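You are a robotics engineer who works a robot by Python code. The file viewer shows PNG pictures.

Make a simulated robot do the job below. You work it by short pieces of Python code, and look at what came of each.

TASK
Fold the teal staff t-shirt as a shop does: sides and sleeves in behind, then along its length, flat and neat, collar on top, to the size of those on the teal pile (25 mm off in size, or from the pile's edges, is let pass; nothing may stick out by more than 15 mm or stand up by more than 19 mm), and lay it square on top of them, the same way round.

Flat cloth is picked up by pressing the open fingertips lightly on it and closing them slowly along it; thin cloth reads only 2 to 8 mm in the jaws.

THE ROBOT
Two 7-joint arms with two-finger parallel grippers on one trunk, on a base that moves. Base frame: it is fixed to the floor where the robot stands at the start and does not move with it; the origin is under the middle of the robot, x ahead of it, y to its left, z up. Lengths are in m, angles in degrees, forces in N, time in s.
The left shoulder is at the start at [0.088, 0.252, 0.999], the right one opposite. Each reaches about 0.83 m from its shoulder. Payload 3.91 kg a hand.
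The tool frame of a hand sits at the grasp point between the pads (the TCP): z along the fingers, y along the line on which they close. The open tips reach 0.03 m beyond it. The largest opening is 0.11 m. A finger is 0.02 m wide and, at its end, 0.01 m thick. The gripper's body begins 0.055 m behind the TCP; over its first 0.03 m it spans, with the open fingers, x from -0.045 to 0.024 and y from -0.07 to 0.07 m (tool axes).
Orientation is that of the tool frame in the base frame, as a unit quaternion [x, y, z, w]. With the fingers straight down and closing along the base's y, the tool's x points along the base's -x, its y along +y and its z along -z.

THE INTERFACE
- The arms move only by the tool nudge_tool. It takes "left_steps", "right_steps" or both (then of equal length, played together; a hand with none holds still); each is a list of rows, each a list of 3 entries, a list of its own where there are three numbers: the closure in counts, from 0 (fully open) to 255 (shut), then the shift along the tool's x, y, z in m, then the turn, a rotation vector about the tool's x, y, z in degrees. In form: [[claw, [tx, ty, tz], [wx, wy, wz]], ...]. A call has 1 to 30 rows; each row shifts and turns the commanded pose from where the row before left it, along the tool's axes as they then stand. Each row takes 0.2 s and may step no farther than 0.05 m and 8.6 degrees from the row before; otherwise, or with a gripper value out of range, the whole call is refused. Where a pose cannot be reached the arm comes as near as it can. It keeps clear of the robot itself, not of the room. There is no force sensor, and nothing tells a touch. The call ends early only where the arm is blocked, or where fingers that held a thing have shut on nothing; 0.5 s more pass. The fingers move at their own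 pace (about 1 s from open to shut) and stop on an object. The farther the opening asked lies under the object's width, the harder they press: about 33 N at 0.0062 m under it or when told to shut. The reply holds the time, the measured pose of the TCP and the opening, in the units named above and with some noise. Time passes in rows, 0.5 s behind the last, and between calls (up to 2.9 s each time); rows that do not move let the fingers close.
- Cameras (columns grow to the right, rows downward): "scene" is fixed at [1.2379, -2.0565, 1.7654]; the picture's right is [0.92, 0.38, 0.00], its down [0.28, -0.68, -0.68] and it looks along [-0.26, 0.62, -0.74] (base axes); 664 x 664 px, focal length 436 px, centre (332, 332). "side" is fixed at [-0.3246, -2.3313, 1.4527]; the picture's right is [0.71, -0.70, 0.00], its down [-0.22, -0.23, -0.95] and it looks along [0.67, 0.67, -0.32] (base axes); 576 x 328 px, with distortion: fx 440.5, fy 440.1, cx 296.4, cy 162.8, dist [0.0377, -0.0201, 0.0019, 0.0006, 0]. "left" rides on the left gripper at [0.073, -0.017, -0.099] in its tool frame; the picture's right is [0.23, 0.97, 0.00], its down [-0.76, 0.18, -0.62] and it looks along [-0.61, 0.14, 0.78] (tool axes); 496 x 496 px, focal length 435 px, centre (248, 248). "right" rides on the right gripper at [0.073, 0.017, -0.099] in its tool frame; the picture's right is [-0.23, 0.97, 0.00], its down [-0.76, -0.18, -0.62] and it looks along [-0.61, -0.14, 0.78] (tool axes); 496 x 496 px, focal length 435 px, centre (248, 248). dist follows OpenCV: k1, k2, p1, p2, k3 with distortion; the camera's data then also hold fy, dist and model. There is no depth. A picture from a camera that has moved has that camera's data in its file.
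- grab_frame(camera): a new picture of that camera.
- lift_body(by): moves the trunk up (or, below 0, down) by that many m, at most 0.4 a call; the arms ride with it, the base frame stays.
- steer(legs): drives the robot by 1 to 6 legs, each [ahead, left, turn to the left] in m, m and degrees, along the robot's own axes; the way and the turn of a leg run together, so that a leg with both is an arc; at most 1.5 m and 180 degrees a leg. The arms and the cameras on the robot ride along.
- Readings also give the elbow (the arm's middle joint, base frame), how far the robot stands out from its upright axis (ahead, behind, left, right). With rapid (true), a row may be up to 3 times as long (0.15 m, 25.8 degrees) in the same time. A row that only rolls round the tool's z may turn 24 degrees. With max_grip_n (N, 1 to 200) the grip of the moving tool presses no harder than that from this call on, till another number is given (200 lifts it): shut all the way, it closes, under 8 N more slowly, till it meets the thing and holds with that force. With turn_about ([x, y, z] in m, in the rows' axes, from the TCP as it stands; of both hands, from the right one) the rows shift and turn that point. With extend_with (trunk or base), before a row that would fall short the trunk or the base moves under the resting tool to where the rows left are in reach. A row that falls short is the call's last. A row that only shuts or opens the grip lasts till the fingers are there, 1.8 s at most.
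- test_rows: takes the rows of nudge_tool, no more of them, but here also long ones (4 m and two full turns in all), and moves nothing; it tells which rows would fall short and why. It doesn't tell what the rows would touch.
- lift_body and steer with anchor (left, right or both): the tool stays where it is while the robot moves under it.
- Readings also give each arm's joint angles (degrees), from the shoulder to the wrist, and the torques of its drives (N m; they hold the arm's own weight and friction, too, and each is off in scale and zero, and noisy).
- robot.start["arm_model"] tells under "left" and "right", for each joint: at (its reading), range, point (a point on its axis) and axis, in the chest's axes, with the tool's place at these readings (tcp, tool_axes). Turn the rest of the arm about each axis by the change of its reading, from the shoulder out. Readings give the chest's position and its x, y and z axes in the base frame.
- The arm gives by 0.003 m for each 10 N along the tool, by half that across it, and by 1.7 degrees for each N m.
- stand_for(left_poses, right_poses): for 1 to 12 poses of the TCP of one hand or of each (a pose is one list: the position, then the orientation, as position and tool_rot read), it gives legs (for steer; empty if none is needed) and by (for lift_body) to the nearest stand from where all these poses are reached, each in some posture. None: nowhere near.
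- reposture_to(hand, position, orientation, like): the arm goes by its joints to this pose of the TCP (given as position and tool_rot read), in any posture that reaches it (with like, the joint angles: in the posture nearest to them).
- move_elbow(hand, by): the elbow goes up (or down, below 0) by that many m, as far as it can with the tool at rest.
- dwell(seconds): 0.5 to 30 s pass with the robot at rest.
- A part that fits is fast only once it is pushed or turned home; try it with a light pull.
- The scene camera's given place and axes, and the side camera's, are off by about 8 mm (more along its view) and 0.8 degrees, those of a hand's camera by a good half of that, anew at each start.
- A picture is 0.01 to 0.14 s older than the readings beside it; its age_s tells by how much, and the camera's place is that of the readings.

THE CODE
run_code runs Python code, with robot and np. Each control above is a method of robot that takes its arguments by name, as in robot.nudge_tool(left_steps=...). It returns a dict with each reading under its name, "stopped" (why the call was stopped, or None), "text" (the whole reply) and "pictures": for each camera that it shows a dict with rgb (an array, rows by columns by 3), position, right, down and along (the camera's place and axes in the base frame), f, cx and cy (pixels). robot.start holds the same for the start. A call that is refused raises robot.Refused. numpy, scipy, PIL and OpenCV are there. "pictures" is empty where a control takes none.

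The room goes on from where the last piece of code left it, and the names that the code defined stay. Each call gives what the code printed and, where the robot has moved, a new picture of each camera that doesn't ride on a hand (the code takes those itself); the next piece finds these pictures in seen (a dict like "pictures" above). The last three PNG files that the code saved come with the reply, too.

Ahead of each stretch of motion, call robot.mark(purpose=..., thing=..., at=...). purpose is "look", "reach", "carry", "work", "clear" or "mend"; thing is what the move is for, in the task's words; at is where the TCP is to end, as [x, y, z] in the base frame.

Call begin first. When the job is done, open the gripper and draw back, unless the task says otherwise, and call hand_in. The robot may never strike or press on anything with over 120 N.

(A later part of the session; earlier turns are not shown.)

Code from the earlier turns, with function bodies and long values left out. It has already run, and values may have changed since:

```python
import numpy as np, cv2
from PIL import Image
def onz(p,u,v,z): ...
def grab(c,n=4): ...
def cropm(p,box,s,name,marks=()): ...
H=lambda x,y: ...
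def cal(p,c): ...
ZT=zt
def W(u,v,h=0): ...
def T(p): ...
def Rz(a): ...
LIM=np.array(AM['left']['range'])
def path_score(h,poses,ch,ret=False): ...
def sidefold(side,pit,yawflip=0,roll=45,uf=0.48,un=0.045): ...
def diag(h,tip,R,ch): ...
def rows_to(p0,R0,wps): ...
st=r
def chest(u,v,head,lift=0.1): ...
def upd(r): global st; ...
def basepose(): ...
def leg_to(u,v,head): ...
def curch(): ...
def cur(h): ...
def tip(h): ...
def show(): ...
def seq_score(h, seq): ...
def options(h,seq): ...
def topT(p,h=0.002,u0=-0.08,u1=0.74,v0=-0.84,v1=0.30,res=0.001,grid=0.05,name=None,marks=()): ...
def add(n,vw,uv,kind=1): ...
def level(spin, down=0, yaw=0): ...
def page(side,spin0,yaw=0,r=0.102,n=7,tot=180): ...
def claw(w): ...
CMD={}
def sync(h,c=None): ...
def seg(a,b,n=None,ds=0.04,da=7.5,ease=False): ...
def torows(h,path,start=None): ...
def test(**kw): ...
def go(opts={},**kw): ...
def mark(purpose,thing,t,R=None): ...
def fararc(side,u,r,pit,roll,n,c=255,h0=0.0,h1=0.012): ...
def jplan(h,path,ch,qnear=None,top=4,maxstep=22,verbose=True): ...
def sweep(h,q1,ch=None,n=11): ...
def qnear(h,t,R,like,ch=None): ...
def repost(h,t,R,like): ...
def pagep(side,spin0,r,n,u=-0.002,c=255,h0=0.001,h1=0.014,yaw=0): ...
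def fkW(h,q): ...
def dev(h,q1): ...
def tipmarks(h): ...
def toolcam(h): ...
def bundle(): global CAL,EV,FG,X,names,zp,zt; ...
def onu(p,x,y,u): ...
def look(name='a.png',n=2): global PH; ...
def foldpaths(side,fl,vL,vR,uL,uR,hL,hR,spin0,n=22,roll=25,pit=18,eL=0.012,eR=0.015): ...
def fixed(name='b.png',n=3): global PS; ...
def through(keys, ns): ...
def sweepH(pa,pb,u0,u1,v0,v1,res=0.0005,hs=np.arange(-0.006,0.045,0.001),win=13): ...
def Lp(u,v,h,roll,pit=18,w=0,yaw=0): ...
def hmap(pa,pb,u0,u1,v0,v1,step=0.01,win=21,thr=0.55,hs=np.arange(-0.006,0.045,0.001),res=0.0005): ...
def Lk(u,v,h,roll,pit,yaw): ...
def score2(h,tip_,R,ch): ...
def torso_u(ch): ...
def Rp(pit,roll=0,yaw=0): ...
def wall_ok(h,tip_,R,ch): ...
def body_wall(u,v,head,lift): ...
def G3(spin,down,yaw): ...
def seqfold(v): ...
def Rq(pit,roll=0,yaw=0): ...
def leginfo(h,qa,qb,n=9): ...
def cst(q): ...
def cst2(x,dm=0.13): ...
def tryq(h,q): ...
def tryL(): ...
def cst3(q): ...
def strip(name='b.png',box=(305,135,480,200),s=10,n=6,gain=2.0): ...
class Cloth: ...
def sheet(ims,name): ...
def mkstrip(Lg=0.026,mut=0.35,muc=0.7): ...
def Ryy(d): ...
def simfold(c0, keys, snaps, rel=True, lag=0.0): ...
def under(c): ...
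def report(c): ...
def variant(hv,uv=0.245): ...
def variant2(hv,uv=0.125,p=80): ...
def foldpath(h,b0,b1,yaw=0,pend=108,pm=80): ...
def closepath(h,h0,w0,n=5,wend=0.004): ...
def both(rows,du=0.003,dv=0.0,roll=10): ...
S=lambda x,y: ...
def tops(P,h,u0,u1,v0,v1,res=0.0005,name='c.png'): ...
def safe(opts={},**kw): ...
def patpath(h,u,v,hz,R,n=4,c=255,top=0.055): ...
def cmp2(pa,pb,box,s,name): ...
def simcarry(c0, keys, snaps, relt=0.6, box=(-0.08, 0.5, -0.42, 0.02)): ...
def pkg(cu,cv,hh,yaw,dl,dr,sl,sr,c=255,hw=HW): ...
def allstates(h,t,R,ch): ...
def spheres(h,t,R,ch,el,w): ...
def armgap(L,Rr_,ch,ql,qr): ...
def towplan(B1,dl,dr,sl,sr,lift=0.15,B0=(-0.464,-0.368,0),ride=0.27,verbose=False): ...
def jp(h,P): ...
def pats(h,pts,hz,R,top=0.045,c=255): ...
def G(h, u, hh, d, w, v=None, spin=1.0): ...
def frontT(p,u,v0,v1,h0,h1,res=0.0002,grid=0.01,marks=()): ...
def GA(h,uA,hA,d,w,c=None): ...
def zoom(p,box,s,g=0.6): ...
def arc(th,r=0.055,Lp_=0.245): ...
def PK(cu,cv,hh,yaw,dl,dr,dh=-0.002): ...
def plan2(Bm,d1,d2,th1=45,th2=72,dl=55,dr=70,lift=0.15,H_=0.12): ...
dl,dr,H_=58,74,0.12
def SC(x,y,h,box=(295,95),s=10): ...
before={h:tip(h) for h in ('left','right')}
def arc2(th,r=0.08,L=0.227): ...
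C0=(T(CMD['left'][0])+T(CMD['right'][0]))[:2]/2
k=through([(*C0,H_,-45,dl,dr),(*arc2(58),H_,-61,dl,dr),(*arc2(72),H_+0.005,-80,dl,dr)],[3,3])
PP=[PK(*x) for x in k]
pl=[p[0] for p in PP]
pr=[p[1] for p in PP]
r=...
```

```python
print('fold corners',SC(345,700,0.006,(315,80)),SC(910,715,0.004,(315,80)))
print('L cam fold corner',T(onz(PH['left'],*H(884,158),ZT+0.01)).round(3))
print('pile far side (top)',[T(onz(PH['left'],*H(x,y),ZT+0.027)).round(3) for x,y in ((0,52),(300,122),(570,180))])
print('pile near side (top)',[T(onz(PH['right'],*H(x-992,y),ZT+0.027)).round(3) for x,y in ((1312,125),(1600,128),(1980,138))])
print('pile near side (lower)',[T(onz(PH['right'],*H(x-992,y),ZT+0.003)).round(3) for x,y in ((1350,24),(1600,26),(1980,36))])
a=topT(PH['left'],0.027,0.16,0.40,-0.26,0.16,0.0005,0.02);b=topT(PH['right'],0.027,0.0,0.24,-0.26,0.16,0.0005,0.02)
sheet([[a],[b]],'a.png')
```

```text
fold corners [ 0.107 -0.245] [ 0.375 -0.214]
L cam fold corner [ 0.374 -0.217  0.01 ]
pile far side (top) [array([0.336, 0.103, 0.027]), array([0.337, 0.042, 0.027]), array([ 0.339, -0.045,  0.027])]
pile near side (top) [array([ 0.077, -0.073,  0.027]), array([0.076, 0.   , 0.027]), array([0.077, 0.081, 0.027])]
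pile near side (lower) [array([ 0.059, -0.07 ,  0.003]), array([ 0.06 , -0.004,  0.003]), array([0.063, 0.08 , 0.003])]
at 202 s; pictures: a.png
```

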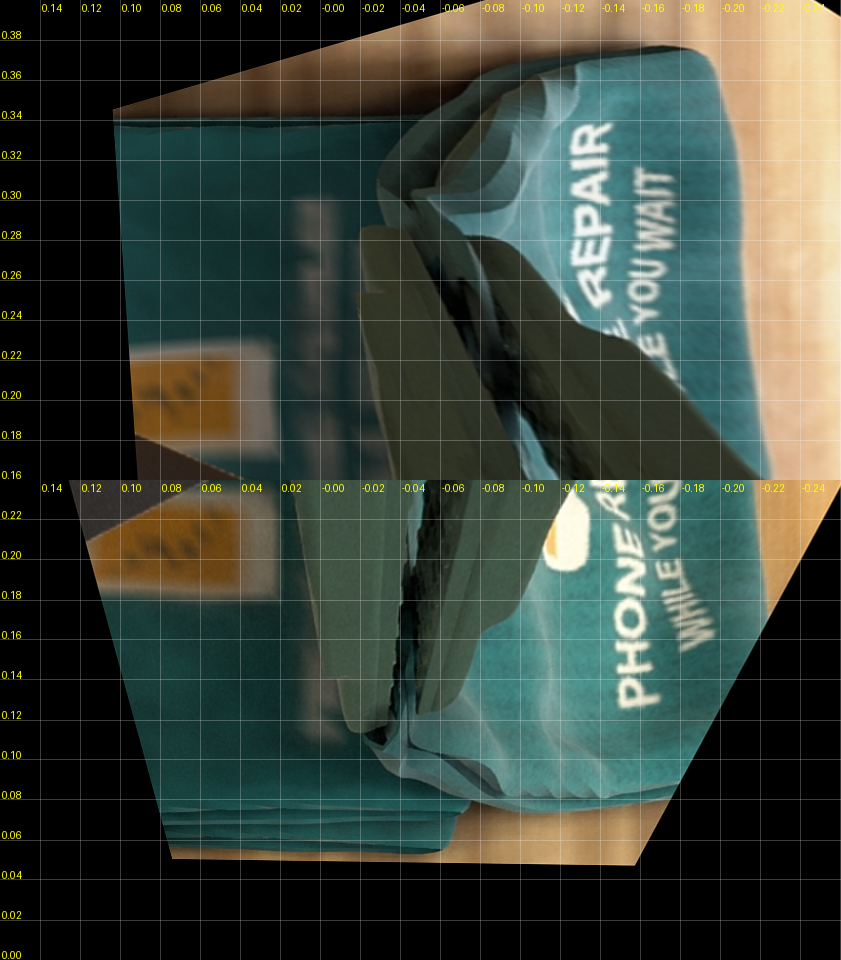

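```python
show()
```

```text
t 200.5 base [-0.32  -0.055  5.948] chest z 1.1539
left tip [0.3269 0.0399 0.1251] w 0.0071 q [92.2, 6.1, -38.8, 55.3, 66.7, -91.1, -142.5] tq [22.83, -1.19, 4.92, 4.49, 0.67, 0.43, 0.07]
right tip [ 0.0784 -0.0029  0.1225] w 0.0062 q [119.7, 2.7, -95.2, 98.1, 93.5, -100.4, 91.1] tq [16.5, -0.41, 9.26, 0.22, 0.1, -0.33, 0.04]
at 202 s; pictures: none, as the robot has not moved
```

```python
fixed('b.png'); look('a.png')
topT(PS['scene'],0.02,-0.05,0.55,-0.45,0.45,0.0008,0.05,'c.png')
```

```text
at 206 s; pictures: b.png, a.png, c.png
```

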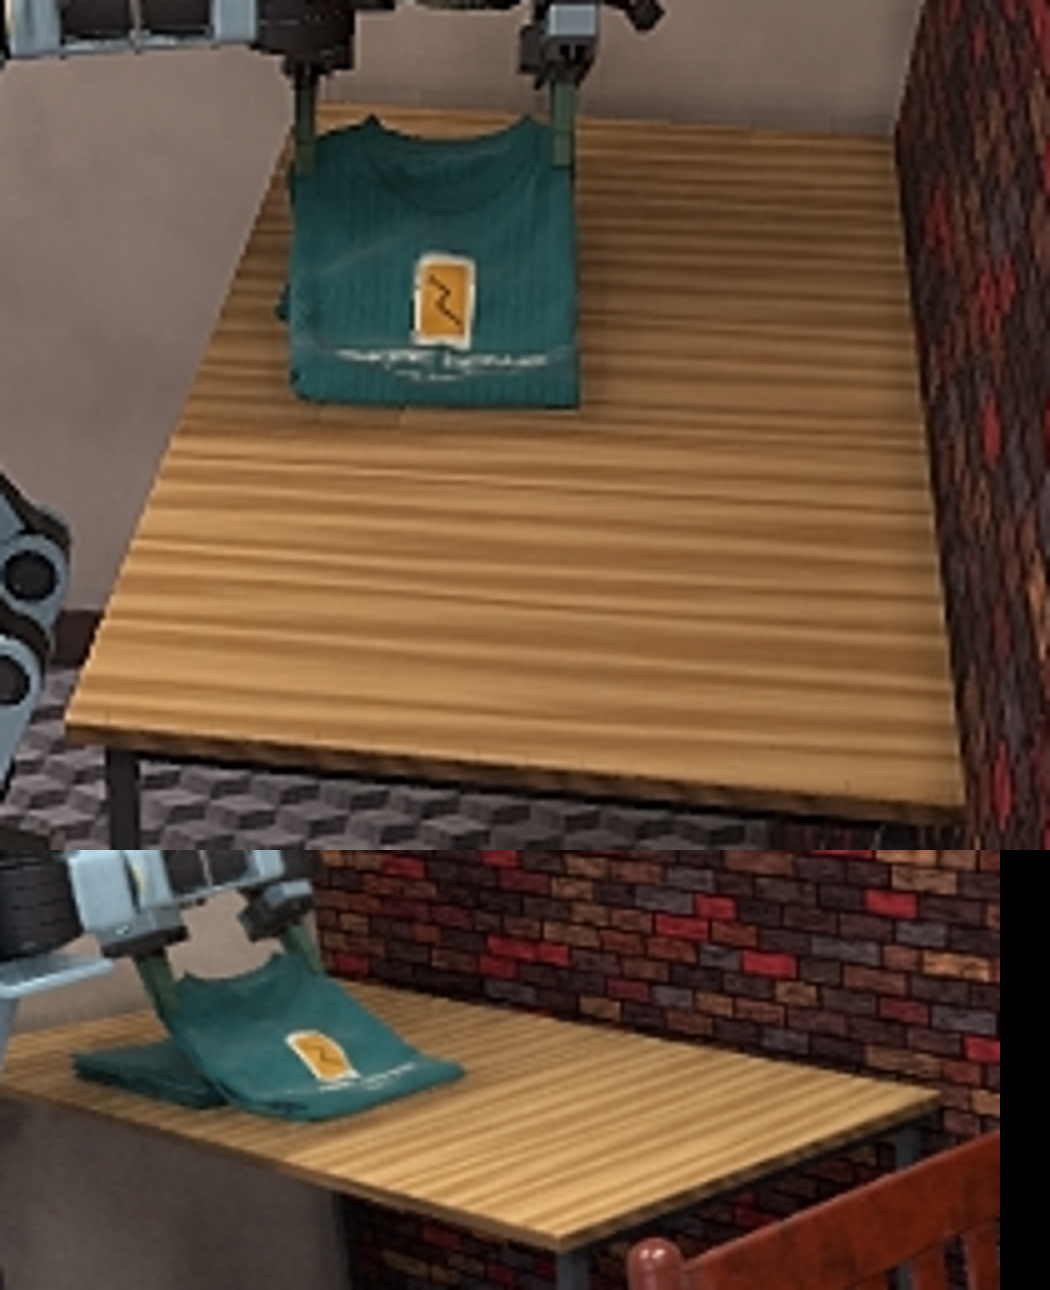

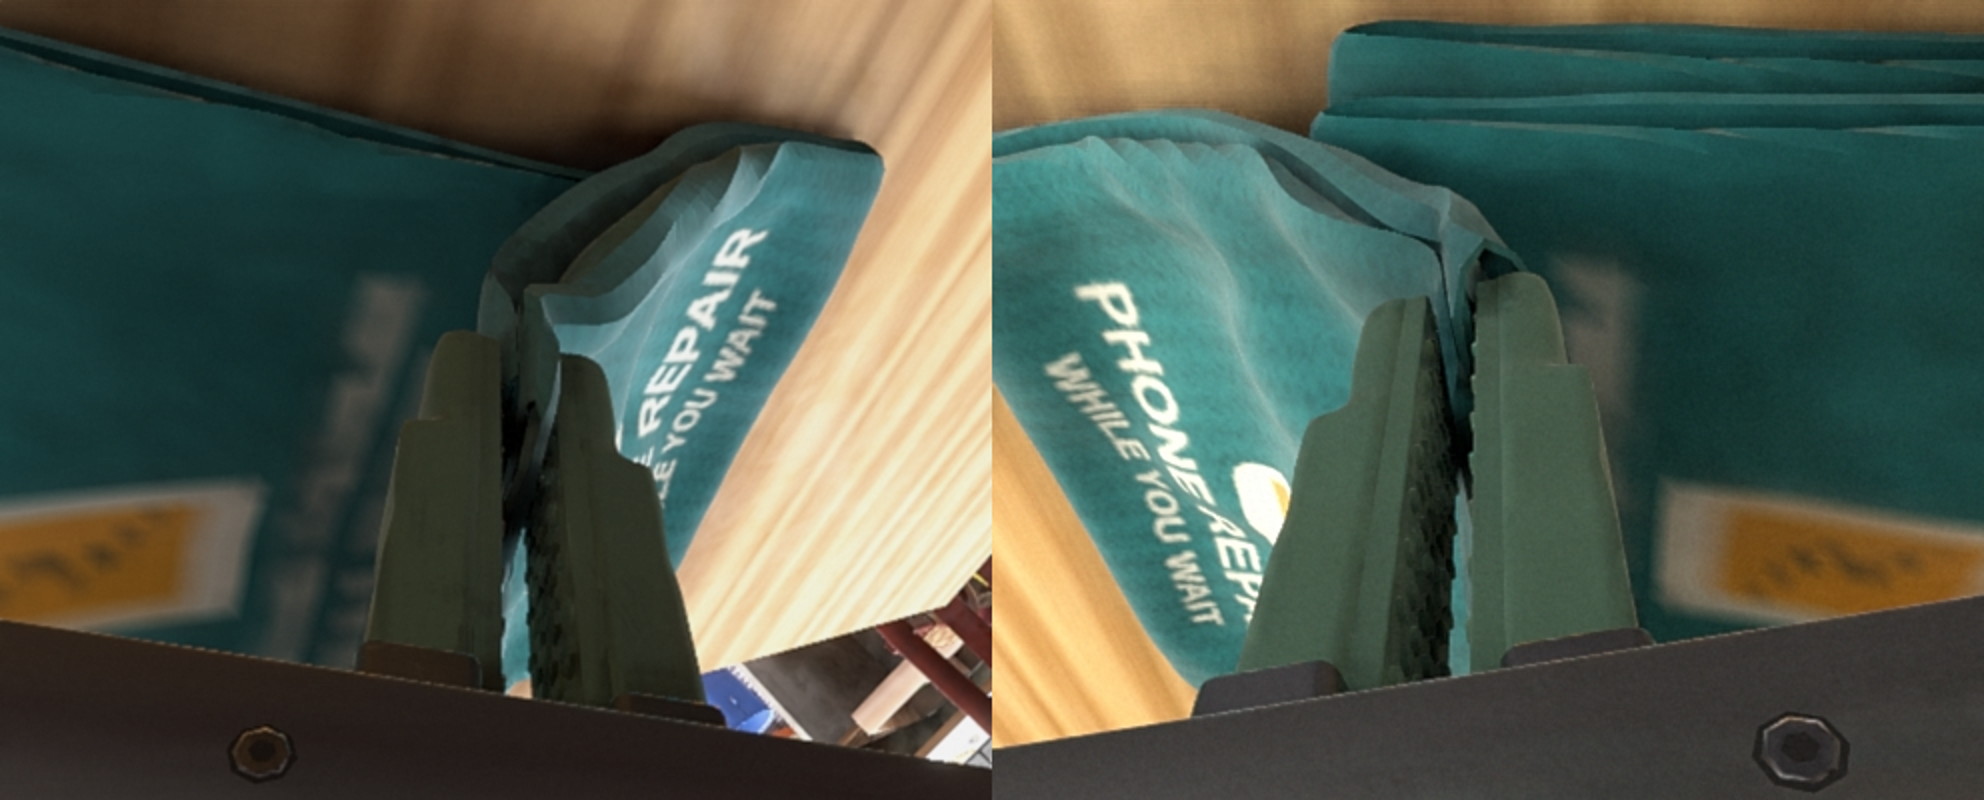

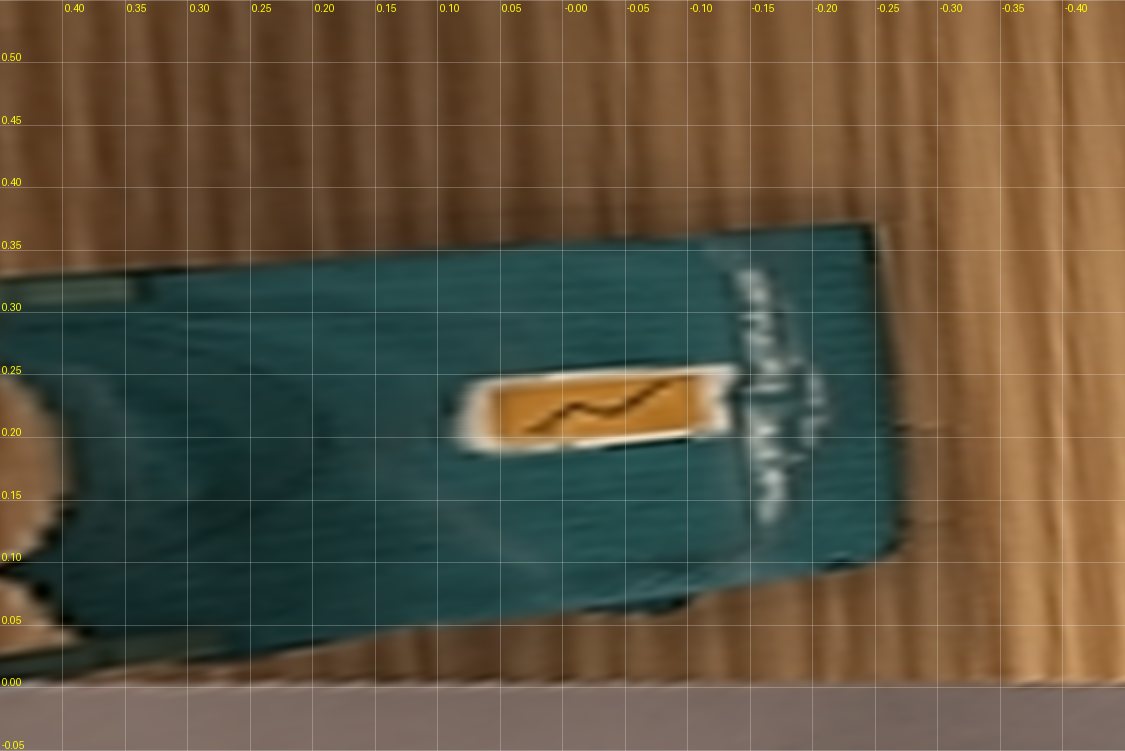

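```python
print(tip('left'),tip('right'),T(CMD['left'][0]),T(CMD['right'][0]))
ks=through([[0.2026,0.0185,0.125,-80,58,74],[0.198,0.05,0.122,-91,58,74]],[7])
P=[PK(*k) for k in ks]
test(left=[p[0] for p in P],right=[p[1] for p in P])
ch=curch()
r=jp('left',[(p[0],p[1],ch) for p in P]);print(r[1].round(0),r[2][-1].round(0))
r2=jp('right',[(p[0],p[1],ch) for p in P]);print(r2[1].round(0),r2[2][-1].round(0))
print(armgap(P[-1][0],P[-1][1],ch,r[2][-1],r2[2][-1]))
```

```text
[0.32687092 0.03985592 0.12506208] [ 0.07838465 -0.00294732  0.12253971] [0.32687092 0.03985592 0.12506208] [ 0.07838465 -0.00294732  0.12253971]
every row is in reach
[30. 28. 26. 23. 21. 19. 17.] [ 102.   10.  -60.   46.   90.  -86. -155.]
[20. 20. 20. 19. 18. 17. 15.] [ 124.   -8. -100.   85.  101.  -95.   98.]
0.03751074512738058
at 209 s; pictures: scene, side
```

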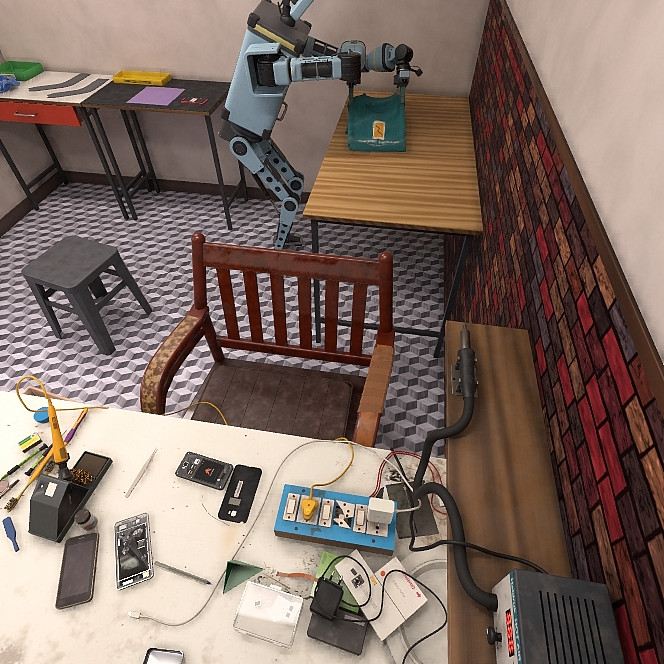

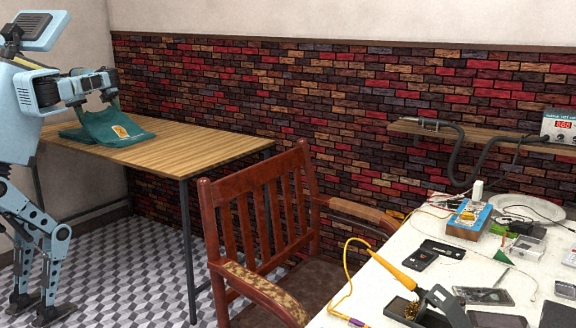

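```python
mark('carry','teal staff t-shirt',W(0.204,0.222,0.06))
safe(left=[p[0] for p in P],right=[p[1] for p in P])
show()
fixed('b.png'); look('a.png')
topT(PS['scene'],0.02,-0.05,0.55,-0.45,0.45,0.0008,0.05,'c.png')
```

```text
left err mm [-0.3 -0.1 -0. ] deg [-0.   0.1  0.1] tip [0.3239 0.0477 0.122 ] w 0.0071 tq [22.78, -0.98, 4.25, 4.6, 0.8, 0.27, 0.07]
right err mm [-0.4 -0.6 -0. ] deg [0.2 0.  0.1] tip [0.0714 0.0516 0.12  ] w 0.0062 tq [16.54, -0.41, 9.41, 0.72, 0.12, -0.09, 0.02]
t 210.7 base [-0.32  -0.055  5.948] chest z 1.1539
left tip [0.3239 0.0477 0.122 ] w 0.0071 q [95.3, 4.6, -39.1, 46.6, 69.8, -94.1, -156.9] tq [22.78, -0.98, 4.25, 4.6, 0.8, 0.27, 0.07]
right tip [0.0714 0.0516 0.12  ] w 0.0062 q [118.2, -7.0, -94.3, 85.1, 95.1, -101.6, 99.1] tq [16.54, -0.41, 9.41, 0.72, 0.12, -0.09, 0.02]
at 211 s; pictures: scene, side, b.png, a.png, c.png
```

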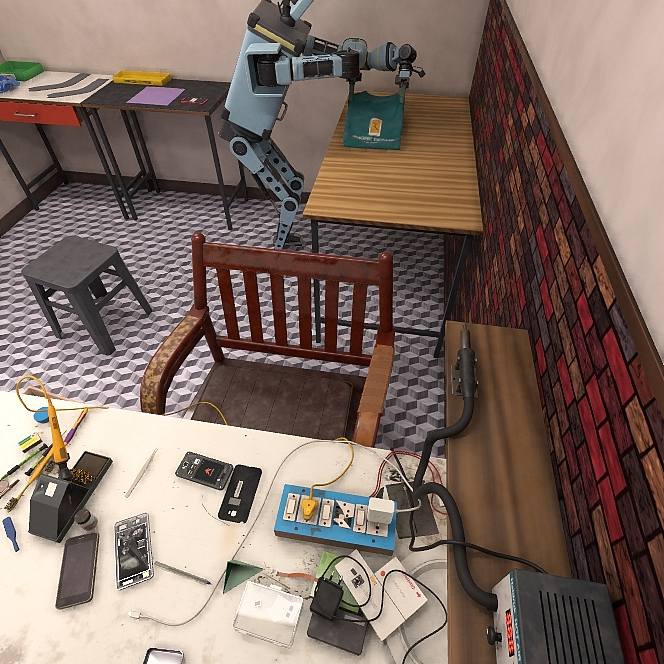

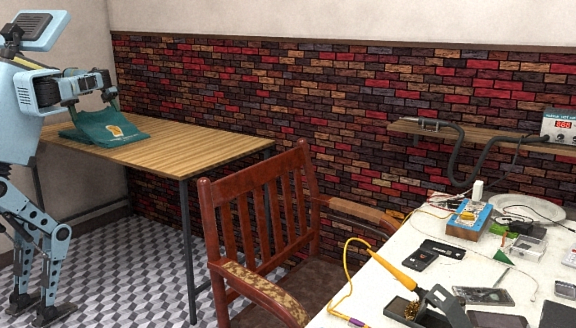

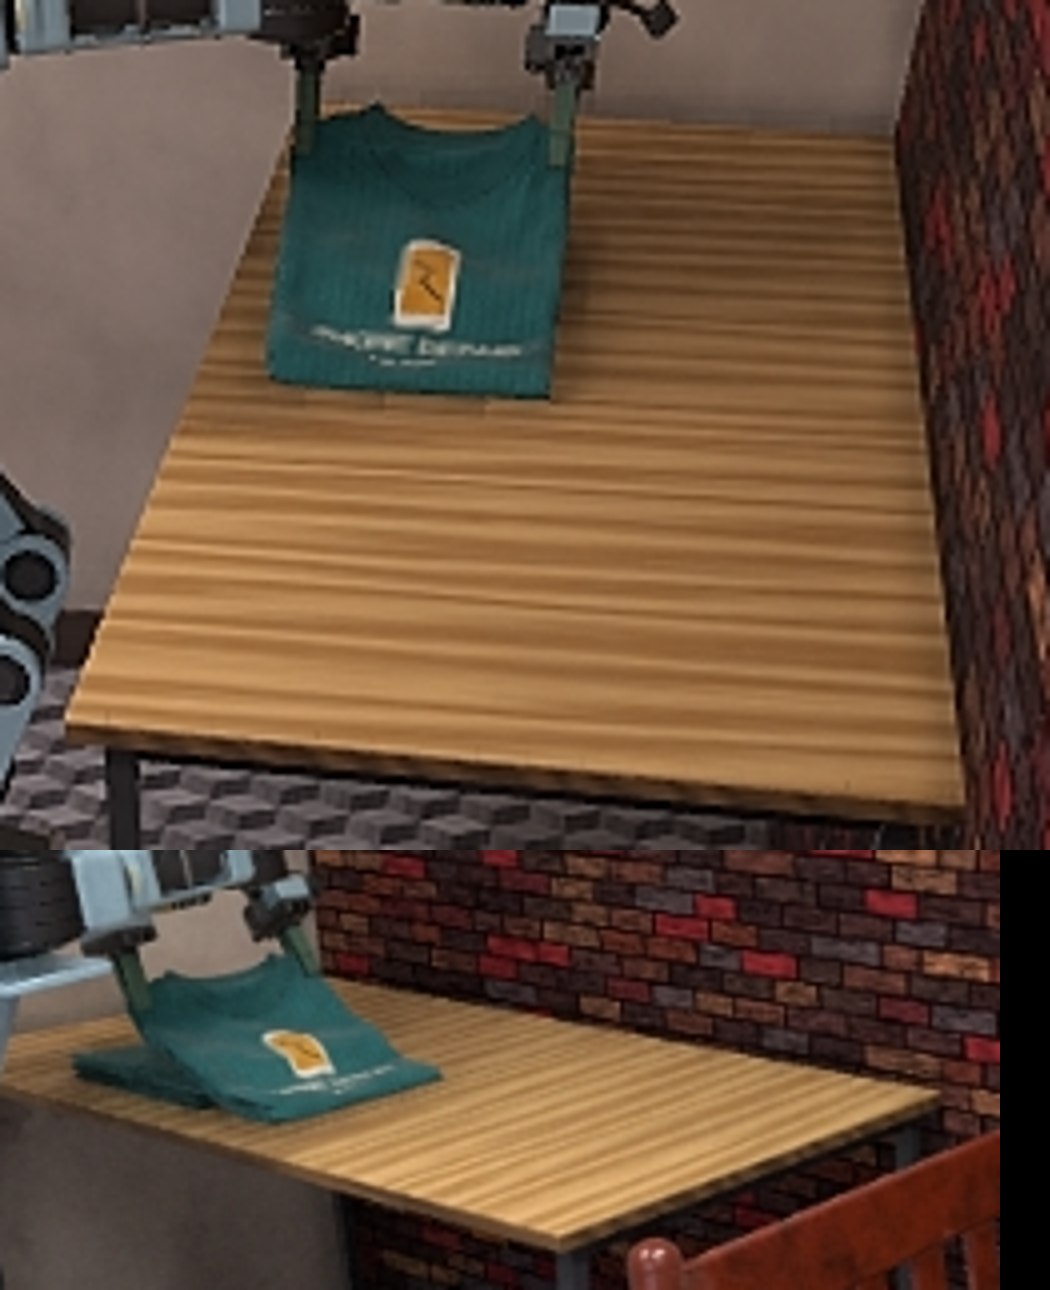

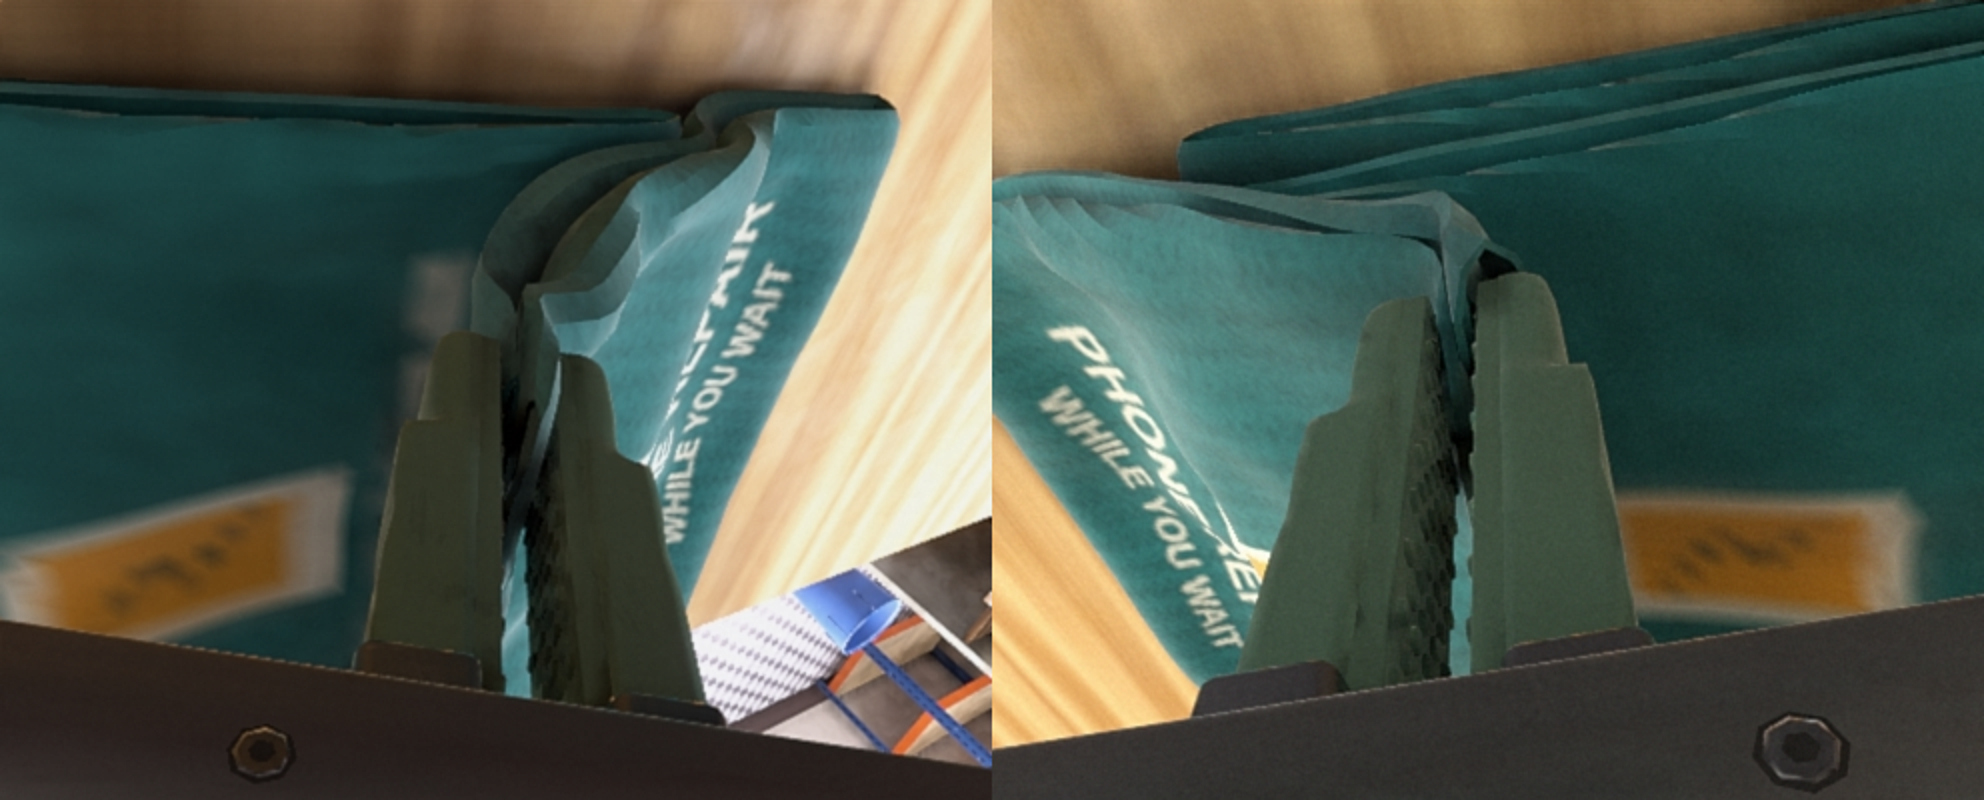

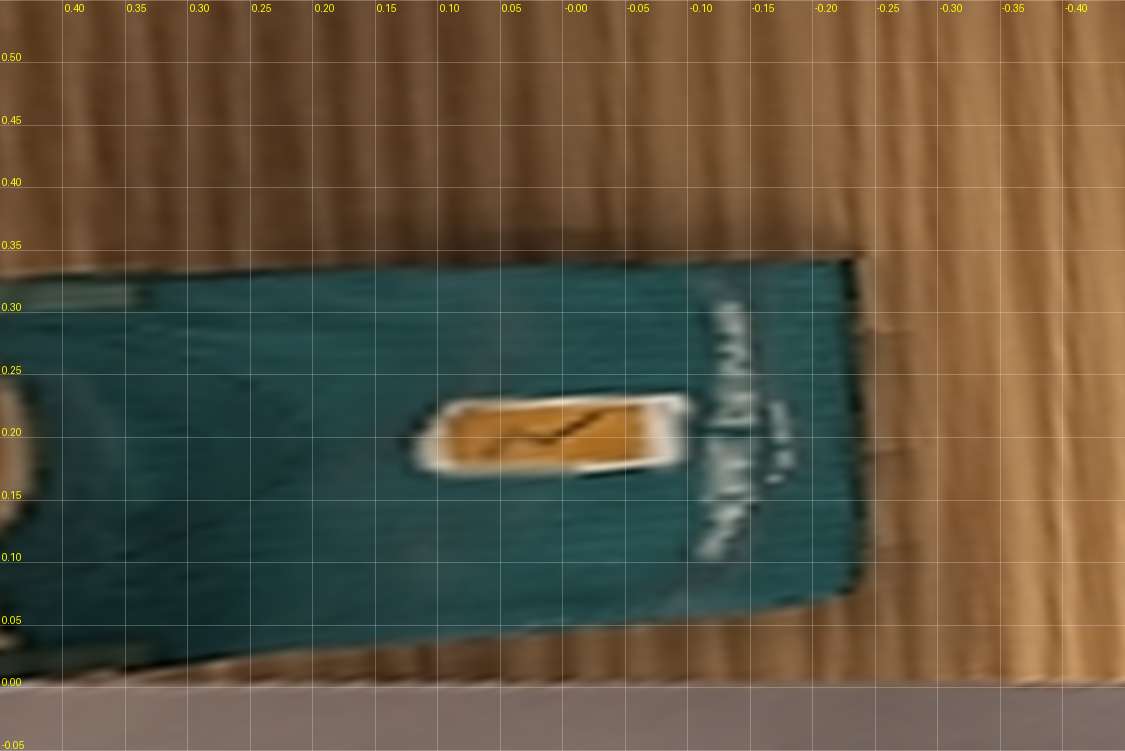

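```python
print(LIM)
u0,v0,h0=basepose()
print(chest(u0,v0,h0,0.15)[0],curch()[0])
for (bu,bv,bh) in [(-0.315,0.085,6),(-0.315,0.10,6),(-0.315,0.115,6),(-0.315,0.085,7)]:
    c0,A0=curch();d=W(bu,bv)-W(u0,v0);ch=(c0+d,A0)
    cv0=0.05+bv-v0
    for dl,dr in [(58,74),(50,66),(45,60),(52,72)]:
        ks=through([[0.198+bu-u0,cv0,0.122,-91,58,74],[0.205,0.224,0.058,-90,dl,dr]],[6])
        P=[PK(*k) for k in ks]
        r=jp('left',[(p[0],p[1],ch) for p in P]);r2=jp('right',[(p[0],p[1],ch) for p in P])
        print(bu,bv,dl,dr,r[1].round(0),r[2][-1].round(0),r2[1].round(0),r2[2][-1].round(0),round(armgap(P[-1][0],P[-1][1],ch,r[2][-1],r2[2][-1]),3),round(body_wall(bu,bv,bh,0.15),3))
print(T(st['left_elbow']) if 'left_elbow' in st else [k for k in st])
```

```text
[[ -66.  170.]
 [ -23.  147.]
 [-147.  147.]
 [   2.  144.]
 [-164.  164.]
 [-115.  115.]
 [-172.  172.]]
[ 0.12514447 -0.02342947  1.1504    ] [ 0.1228 -0.0233  1.1539]
-0.315 0.085 58 74 [16. 15. 14. 12. 11. 10.] [  96.   12.  -59.   43.   88.  -82. -162.] [14. 14. 13. 12. 11. 10.] [ 108.  -13.  -95.   75.   85. -101.   95.] 0.018 0.086
-0.315 0.085 50 66 [15. 13. 11.  9.  7.  5.] [  93.   12.  -52.   40.   89.  -83. -167.] [13. 11. 10.  8.  6.  4.] [ 106.  -19.  -95.   66.   83. -109.   92.] -0.004 0.086
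-0.315 0.085 45 60 [14. 12. 10.  7.  4.  1.] [  93.   12.  -52.   38.   95.  -82. -171.] [13. 10.  8.  5.  3. -0.] [ 105.  -23.  -95.   59.   81. -114.   89.] -0.022 0.086
-0.315 0.085 52 72 [15. 14. 12. 10.  8.  6.] [  96.   13.  -59.   41.   94.  -81. -166.] [14. 13. 12. 11. 10.  9.] [ 108.  -14.  -95.   73.   85. -103.   94.] 0.019 0.086
-0.315 0.1 58 74 [16. 15. 14. 13. 12. 11.] [  97.   10.  -60.   43.   88.  -82. -161.] [14. 14. 14. 14. 13. 13.] [ 108.  -10.  -95.   79.   85. -101.   96.] 0.022 0.071
-0.315 0.1 50 66 [15. 14. 12. 10.  8.  6.] [  93.   10.  -52.   41.   89.  -82. -166.] [14. 12. 11. 10.  8.  7.] [ 111.  -16. -100.   71.   90. -104.   94.] 0.002 0.071
-0.315 0.1 45 60 [15. 13. 11.  8.  5.  2.] [  93.   11.  -52.   39.   94.  -81. -170.] [13. 11.  9.  7.  5.  2.] [ 109.  -21. -100.   64.   88. -110.   91.] -0.015 0.071
-0.315 0.1 52 72 [15. 14. 12. 11.  9.  7.] [  96.   11.  -59.   41.   94.  -80. -165.] [14. 14. 13. 13. 12. 11.] [ 108.  -12.  -95.   77.   85. -103.   96.] 0.025 0.071
-0.315 0.115 58 74 [16. 15. 15. 14. 13. 12.] [  97.    9.  -60.   42.   87.  -81. -160.] [15. 15. 15. 15. 15. 15.] [ 113.   -8. -100.   83.   91.  -96.   97.] 0.026 0.056
-0.315 0.115 50 66 [15. 14. 12. 11.  9.  7.] [  93.    9.  -52.   41.   89.  -81. -165.] [14. 13. 12. 11. 10. 10.] [ 111.  -13. -100.   75.   90. -104.   95.] 0.008 0.056
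-0.315 0.115 45 60 [15. 13. 11.  9.  6.  3.] [  93.   10.  -52.   39.   94.  -80. -169.] [14. 12. 10.  9.  7.  5.] [ 109.  -18. -100.   69.   88. -110.   93.] -0.008 0.056
-0.315 0.115 52 72 [15. 14. 13. 12. 10.  8.] [  96.   10.  -60.   41.   93.  -79. -164.] [15. 15. 14. 14. 14. 13.] [ 113.  -10. -100.   81.   91.  -98.   97.] 0.03 0.056
-0.315 0.085 58 74 [16. 15. 14. 12. 11. 10.] [  96.   12.  -59.   43.   88.  -82. -162.] [14. 14. 13. 12. 11. 10.] [ 108.  -13.  -95.   75.   85. -101.   95.] 0.018 0.084
-0.315 0.085 50 66 [15. 13. 11.  9.  7.  5.] [  93.   12.  -52.   40.   89.  -83. -167.] [13. 11. 10.  8.  6.  4.] [ 106.  -19.  -95.   66.   83. -109.   92.] -0.004 0.084
-0.315 0.085 45 60 [14. 12. 10.  7.  4.  1.] [  93.   12.  -52.   38.   95.  -82. -171.] [13. 10.  8.  5.  3. -0.] [ 105.  -23.  -95.   59.   81. -114.   89.] -0.022 0.084
-0.315 0.085 52 72 [15. 14. 12. 10.  8.  6.] [  96.   13.  -59.   41.   94.  -81. -166.] [14. 13. 12. 11. 10.  9.] [ 108.  -14.  -95.   73.   85. -103.   94.] 0.019 0.084
[0.03297173 0.24365454 0.24689334]
at 211 s; pictures: none, as the robot has not moved
```

```python
r=upd(robot.steer(legs=[leg_to(-0.315,0.08,5.95)]))
sync('left');sync('right');show()
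fixed('b.png'); look('a.png')
topT(PS['scene'],0.045,-0.05,0.55,-0.45,0.45,0.0008,0.05,'c.png')
```

```text
t 216.1 base [-0.315  0.083  5.848] chest z 1.1538
left tip [0.3299 0.186  0.1218] w 0.0071 q [95.4, 4.5, -39.1, 46.3, 69.8, -94.1, -156.9] tq [23.44, -1.88, 4.32, 4.67, 0.7, 0.35, 0.07]
right tip [0.0773 0.1904 0.1204] w 0.0062 q [118.2, -7.0, -94.3, 85.1, 95.1, -101.6, 99.0] tq [16.2, 0.38, 9.2, 0.32, 0.12, -0.21, 0.05]
at 217 s; pictures: scene, side, b.png, a.png, c.png
```

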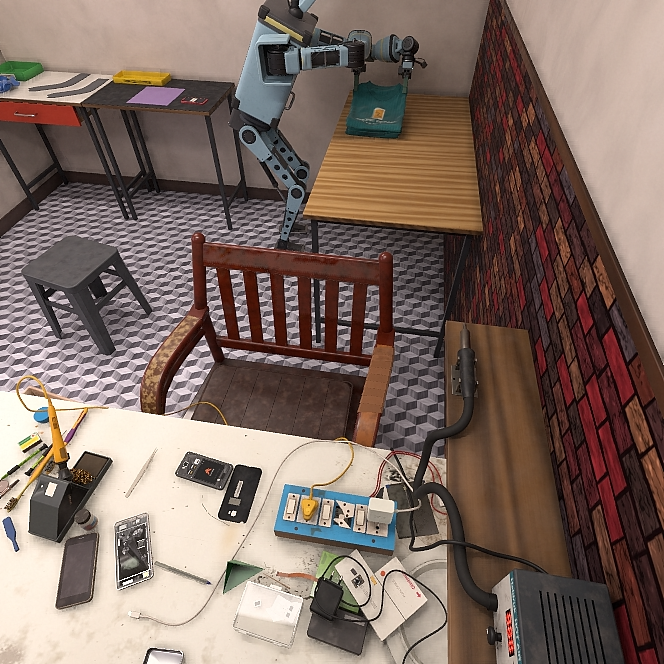

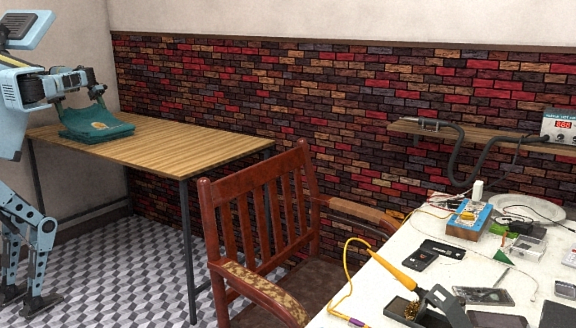

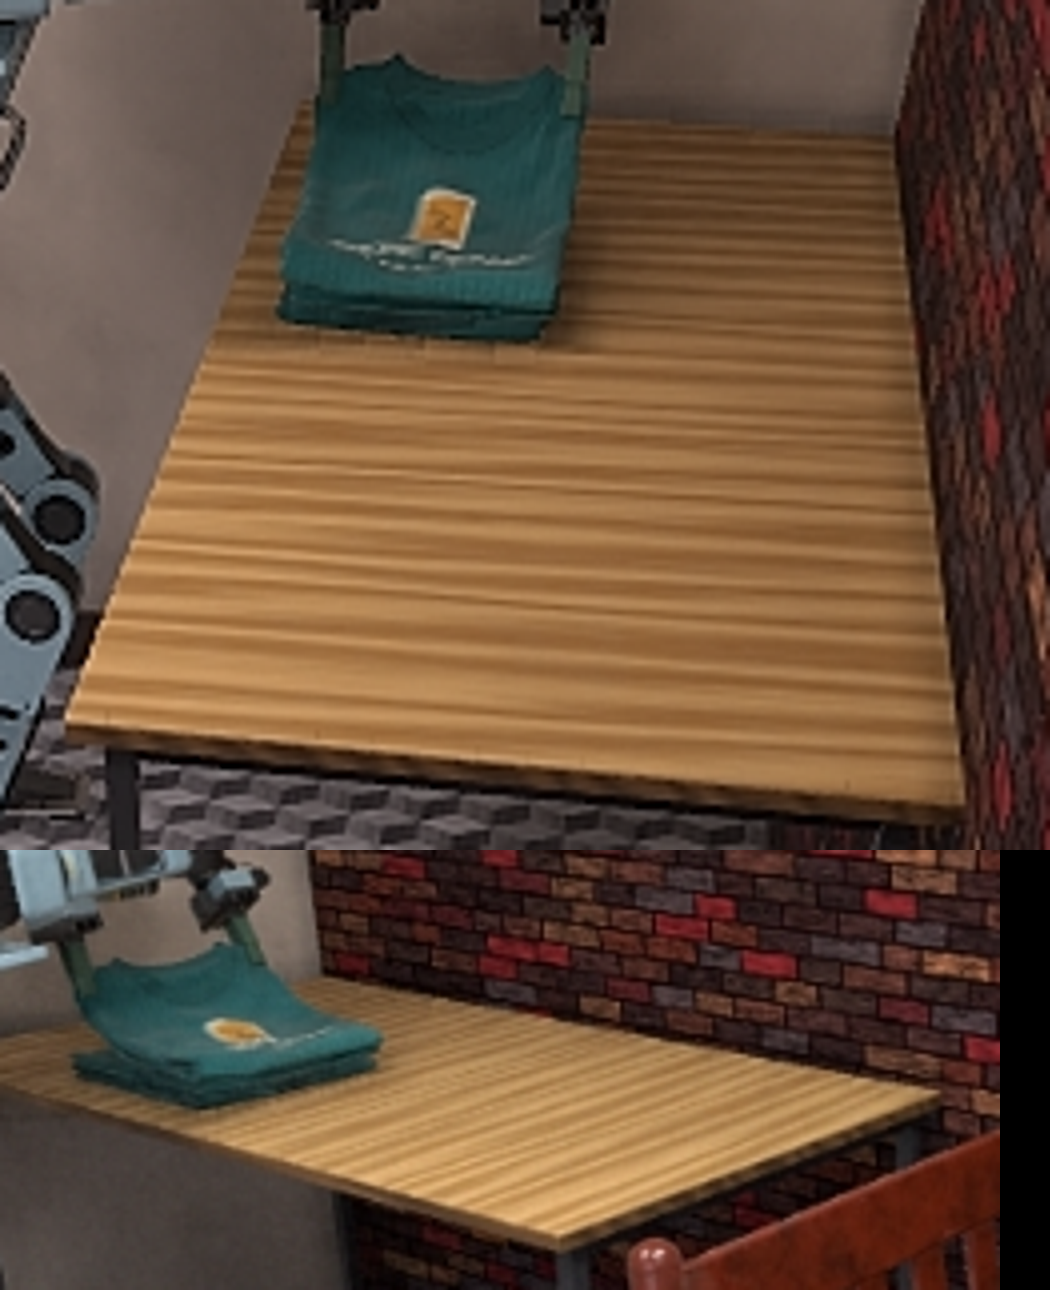

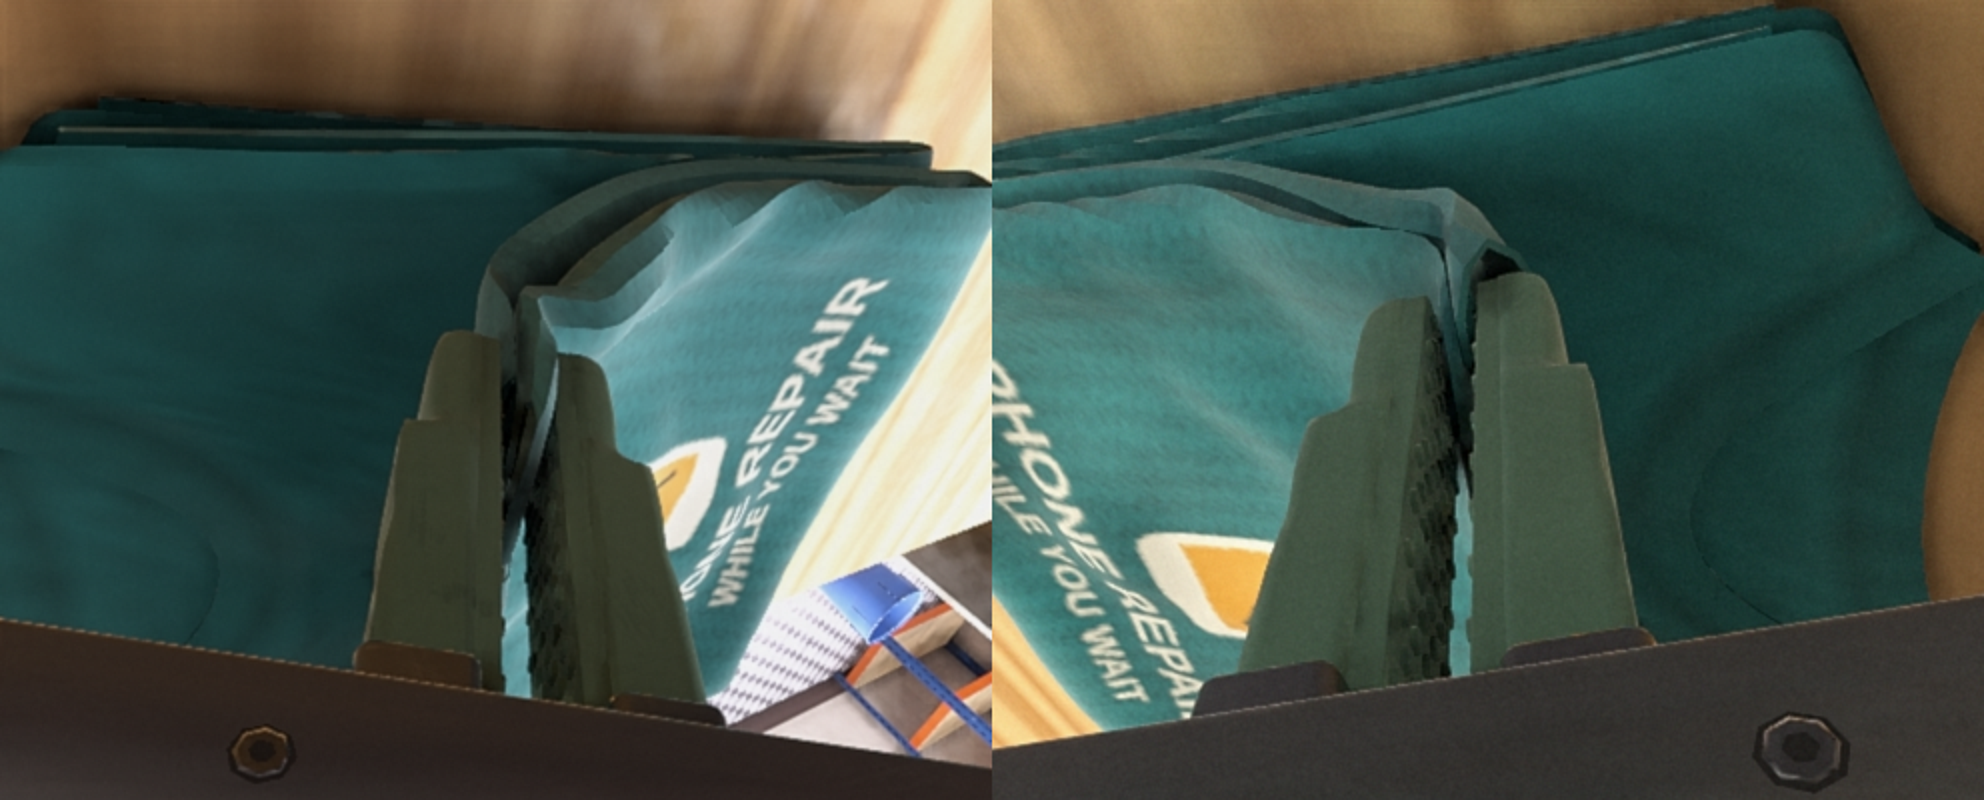

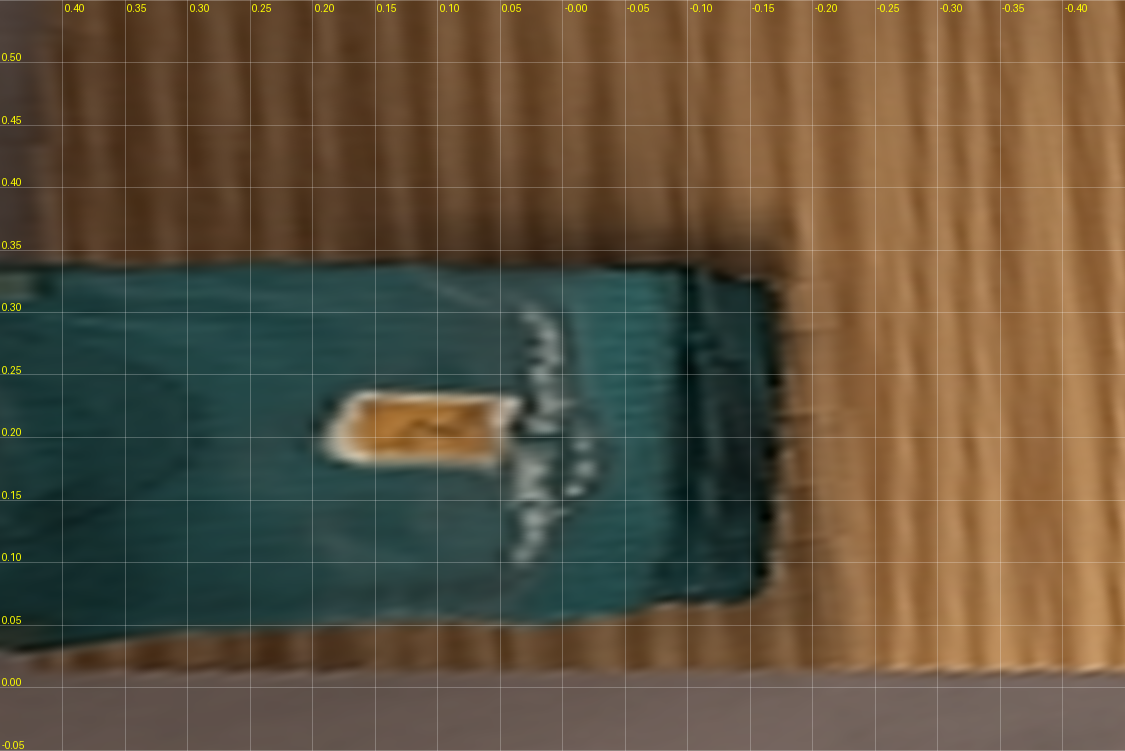

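```python
PS={c:cal(grab(c,8),c) for c in ('scene','side')}
def gain(im,g=1.8,o=15): return Image.fromarray(np.clip((np.asarray(im).astype(float)-o)*g,0,255).astype(np.uint8))
gain(cropm(PS['scene'],(335,75,415,145),14,None)).save('b.png')
gain(cropm(PS['side'],(50,95,145,150),14,None)).save('a.png')
PH={c:cal(grab(c,3),c) for c in ('left','right')}
tops(PH,0.035,0.02,0.40,-0.14,0.32,0.0005,'c.png')
```

```text
at 217 s; pictures: b.png, a.png, c.png
```

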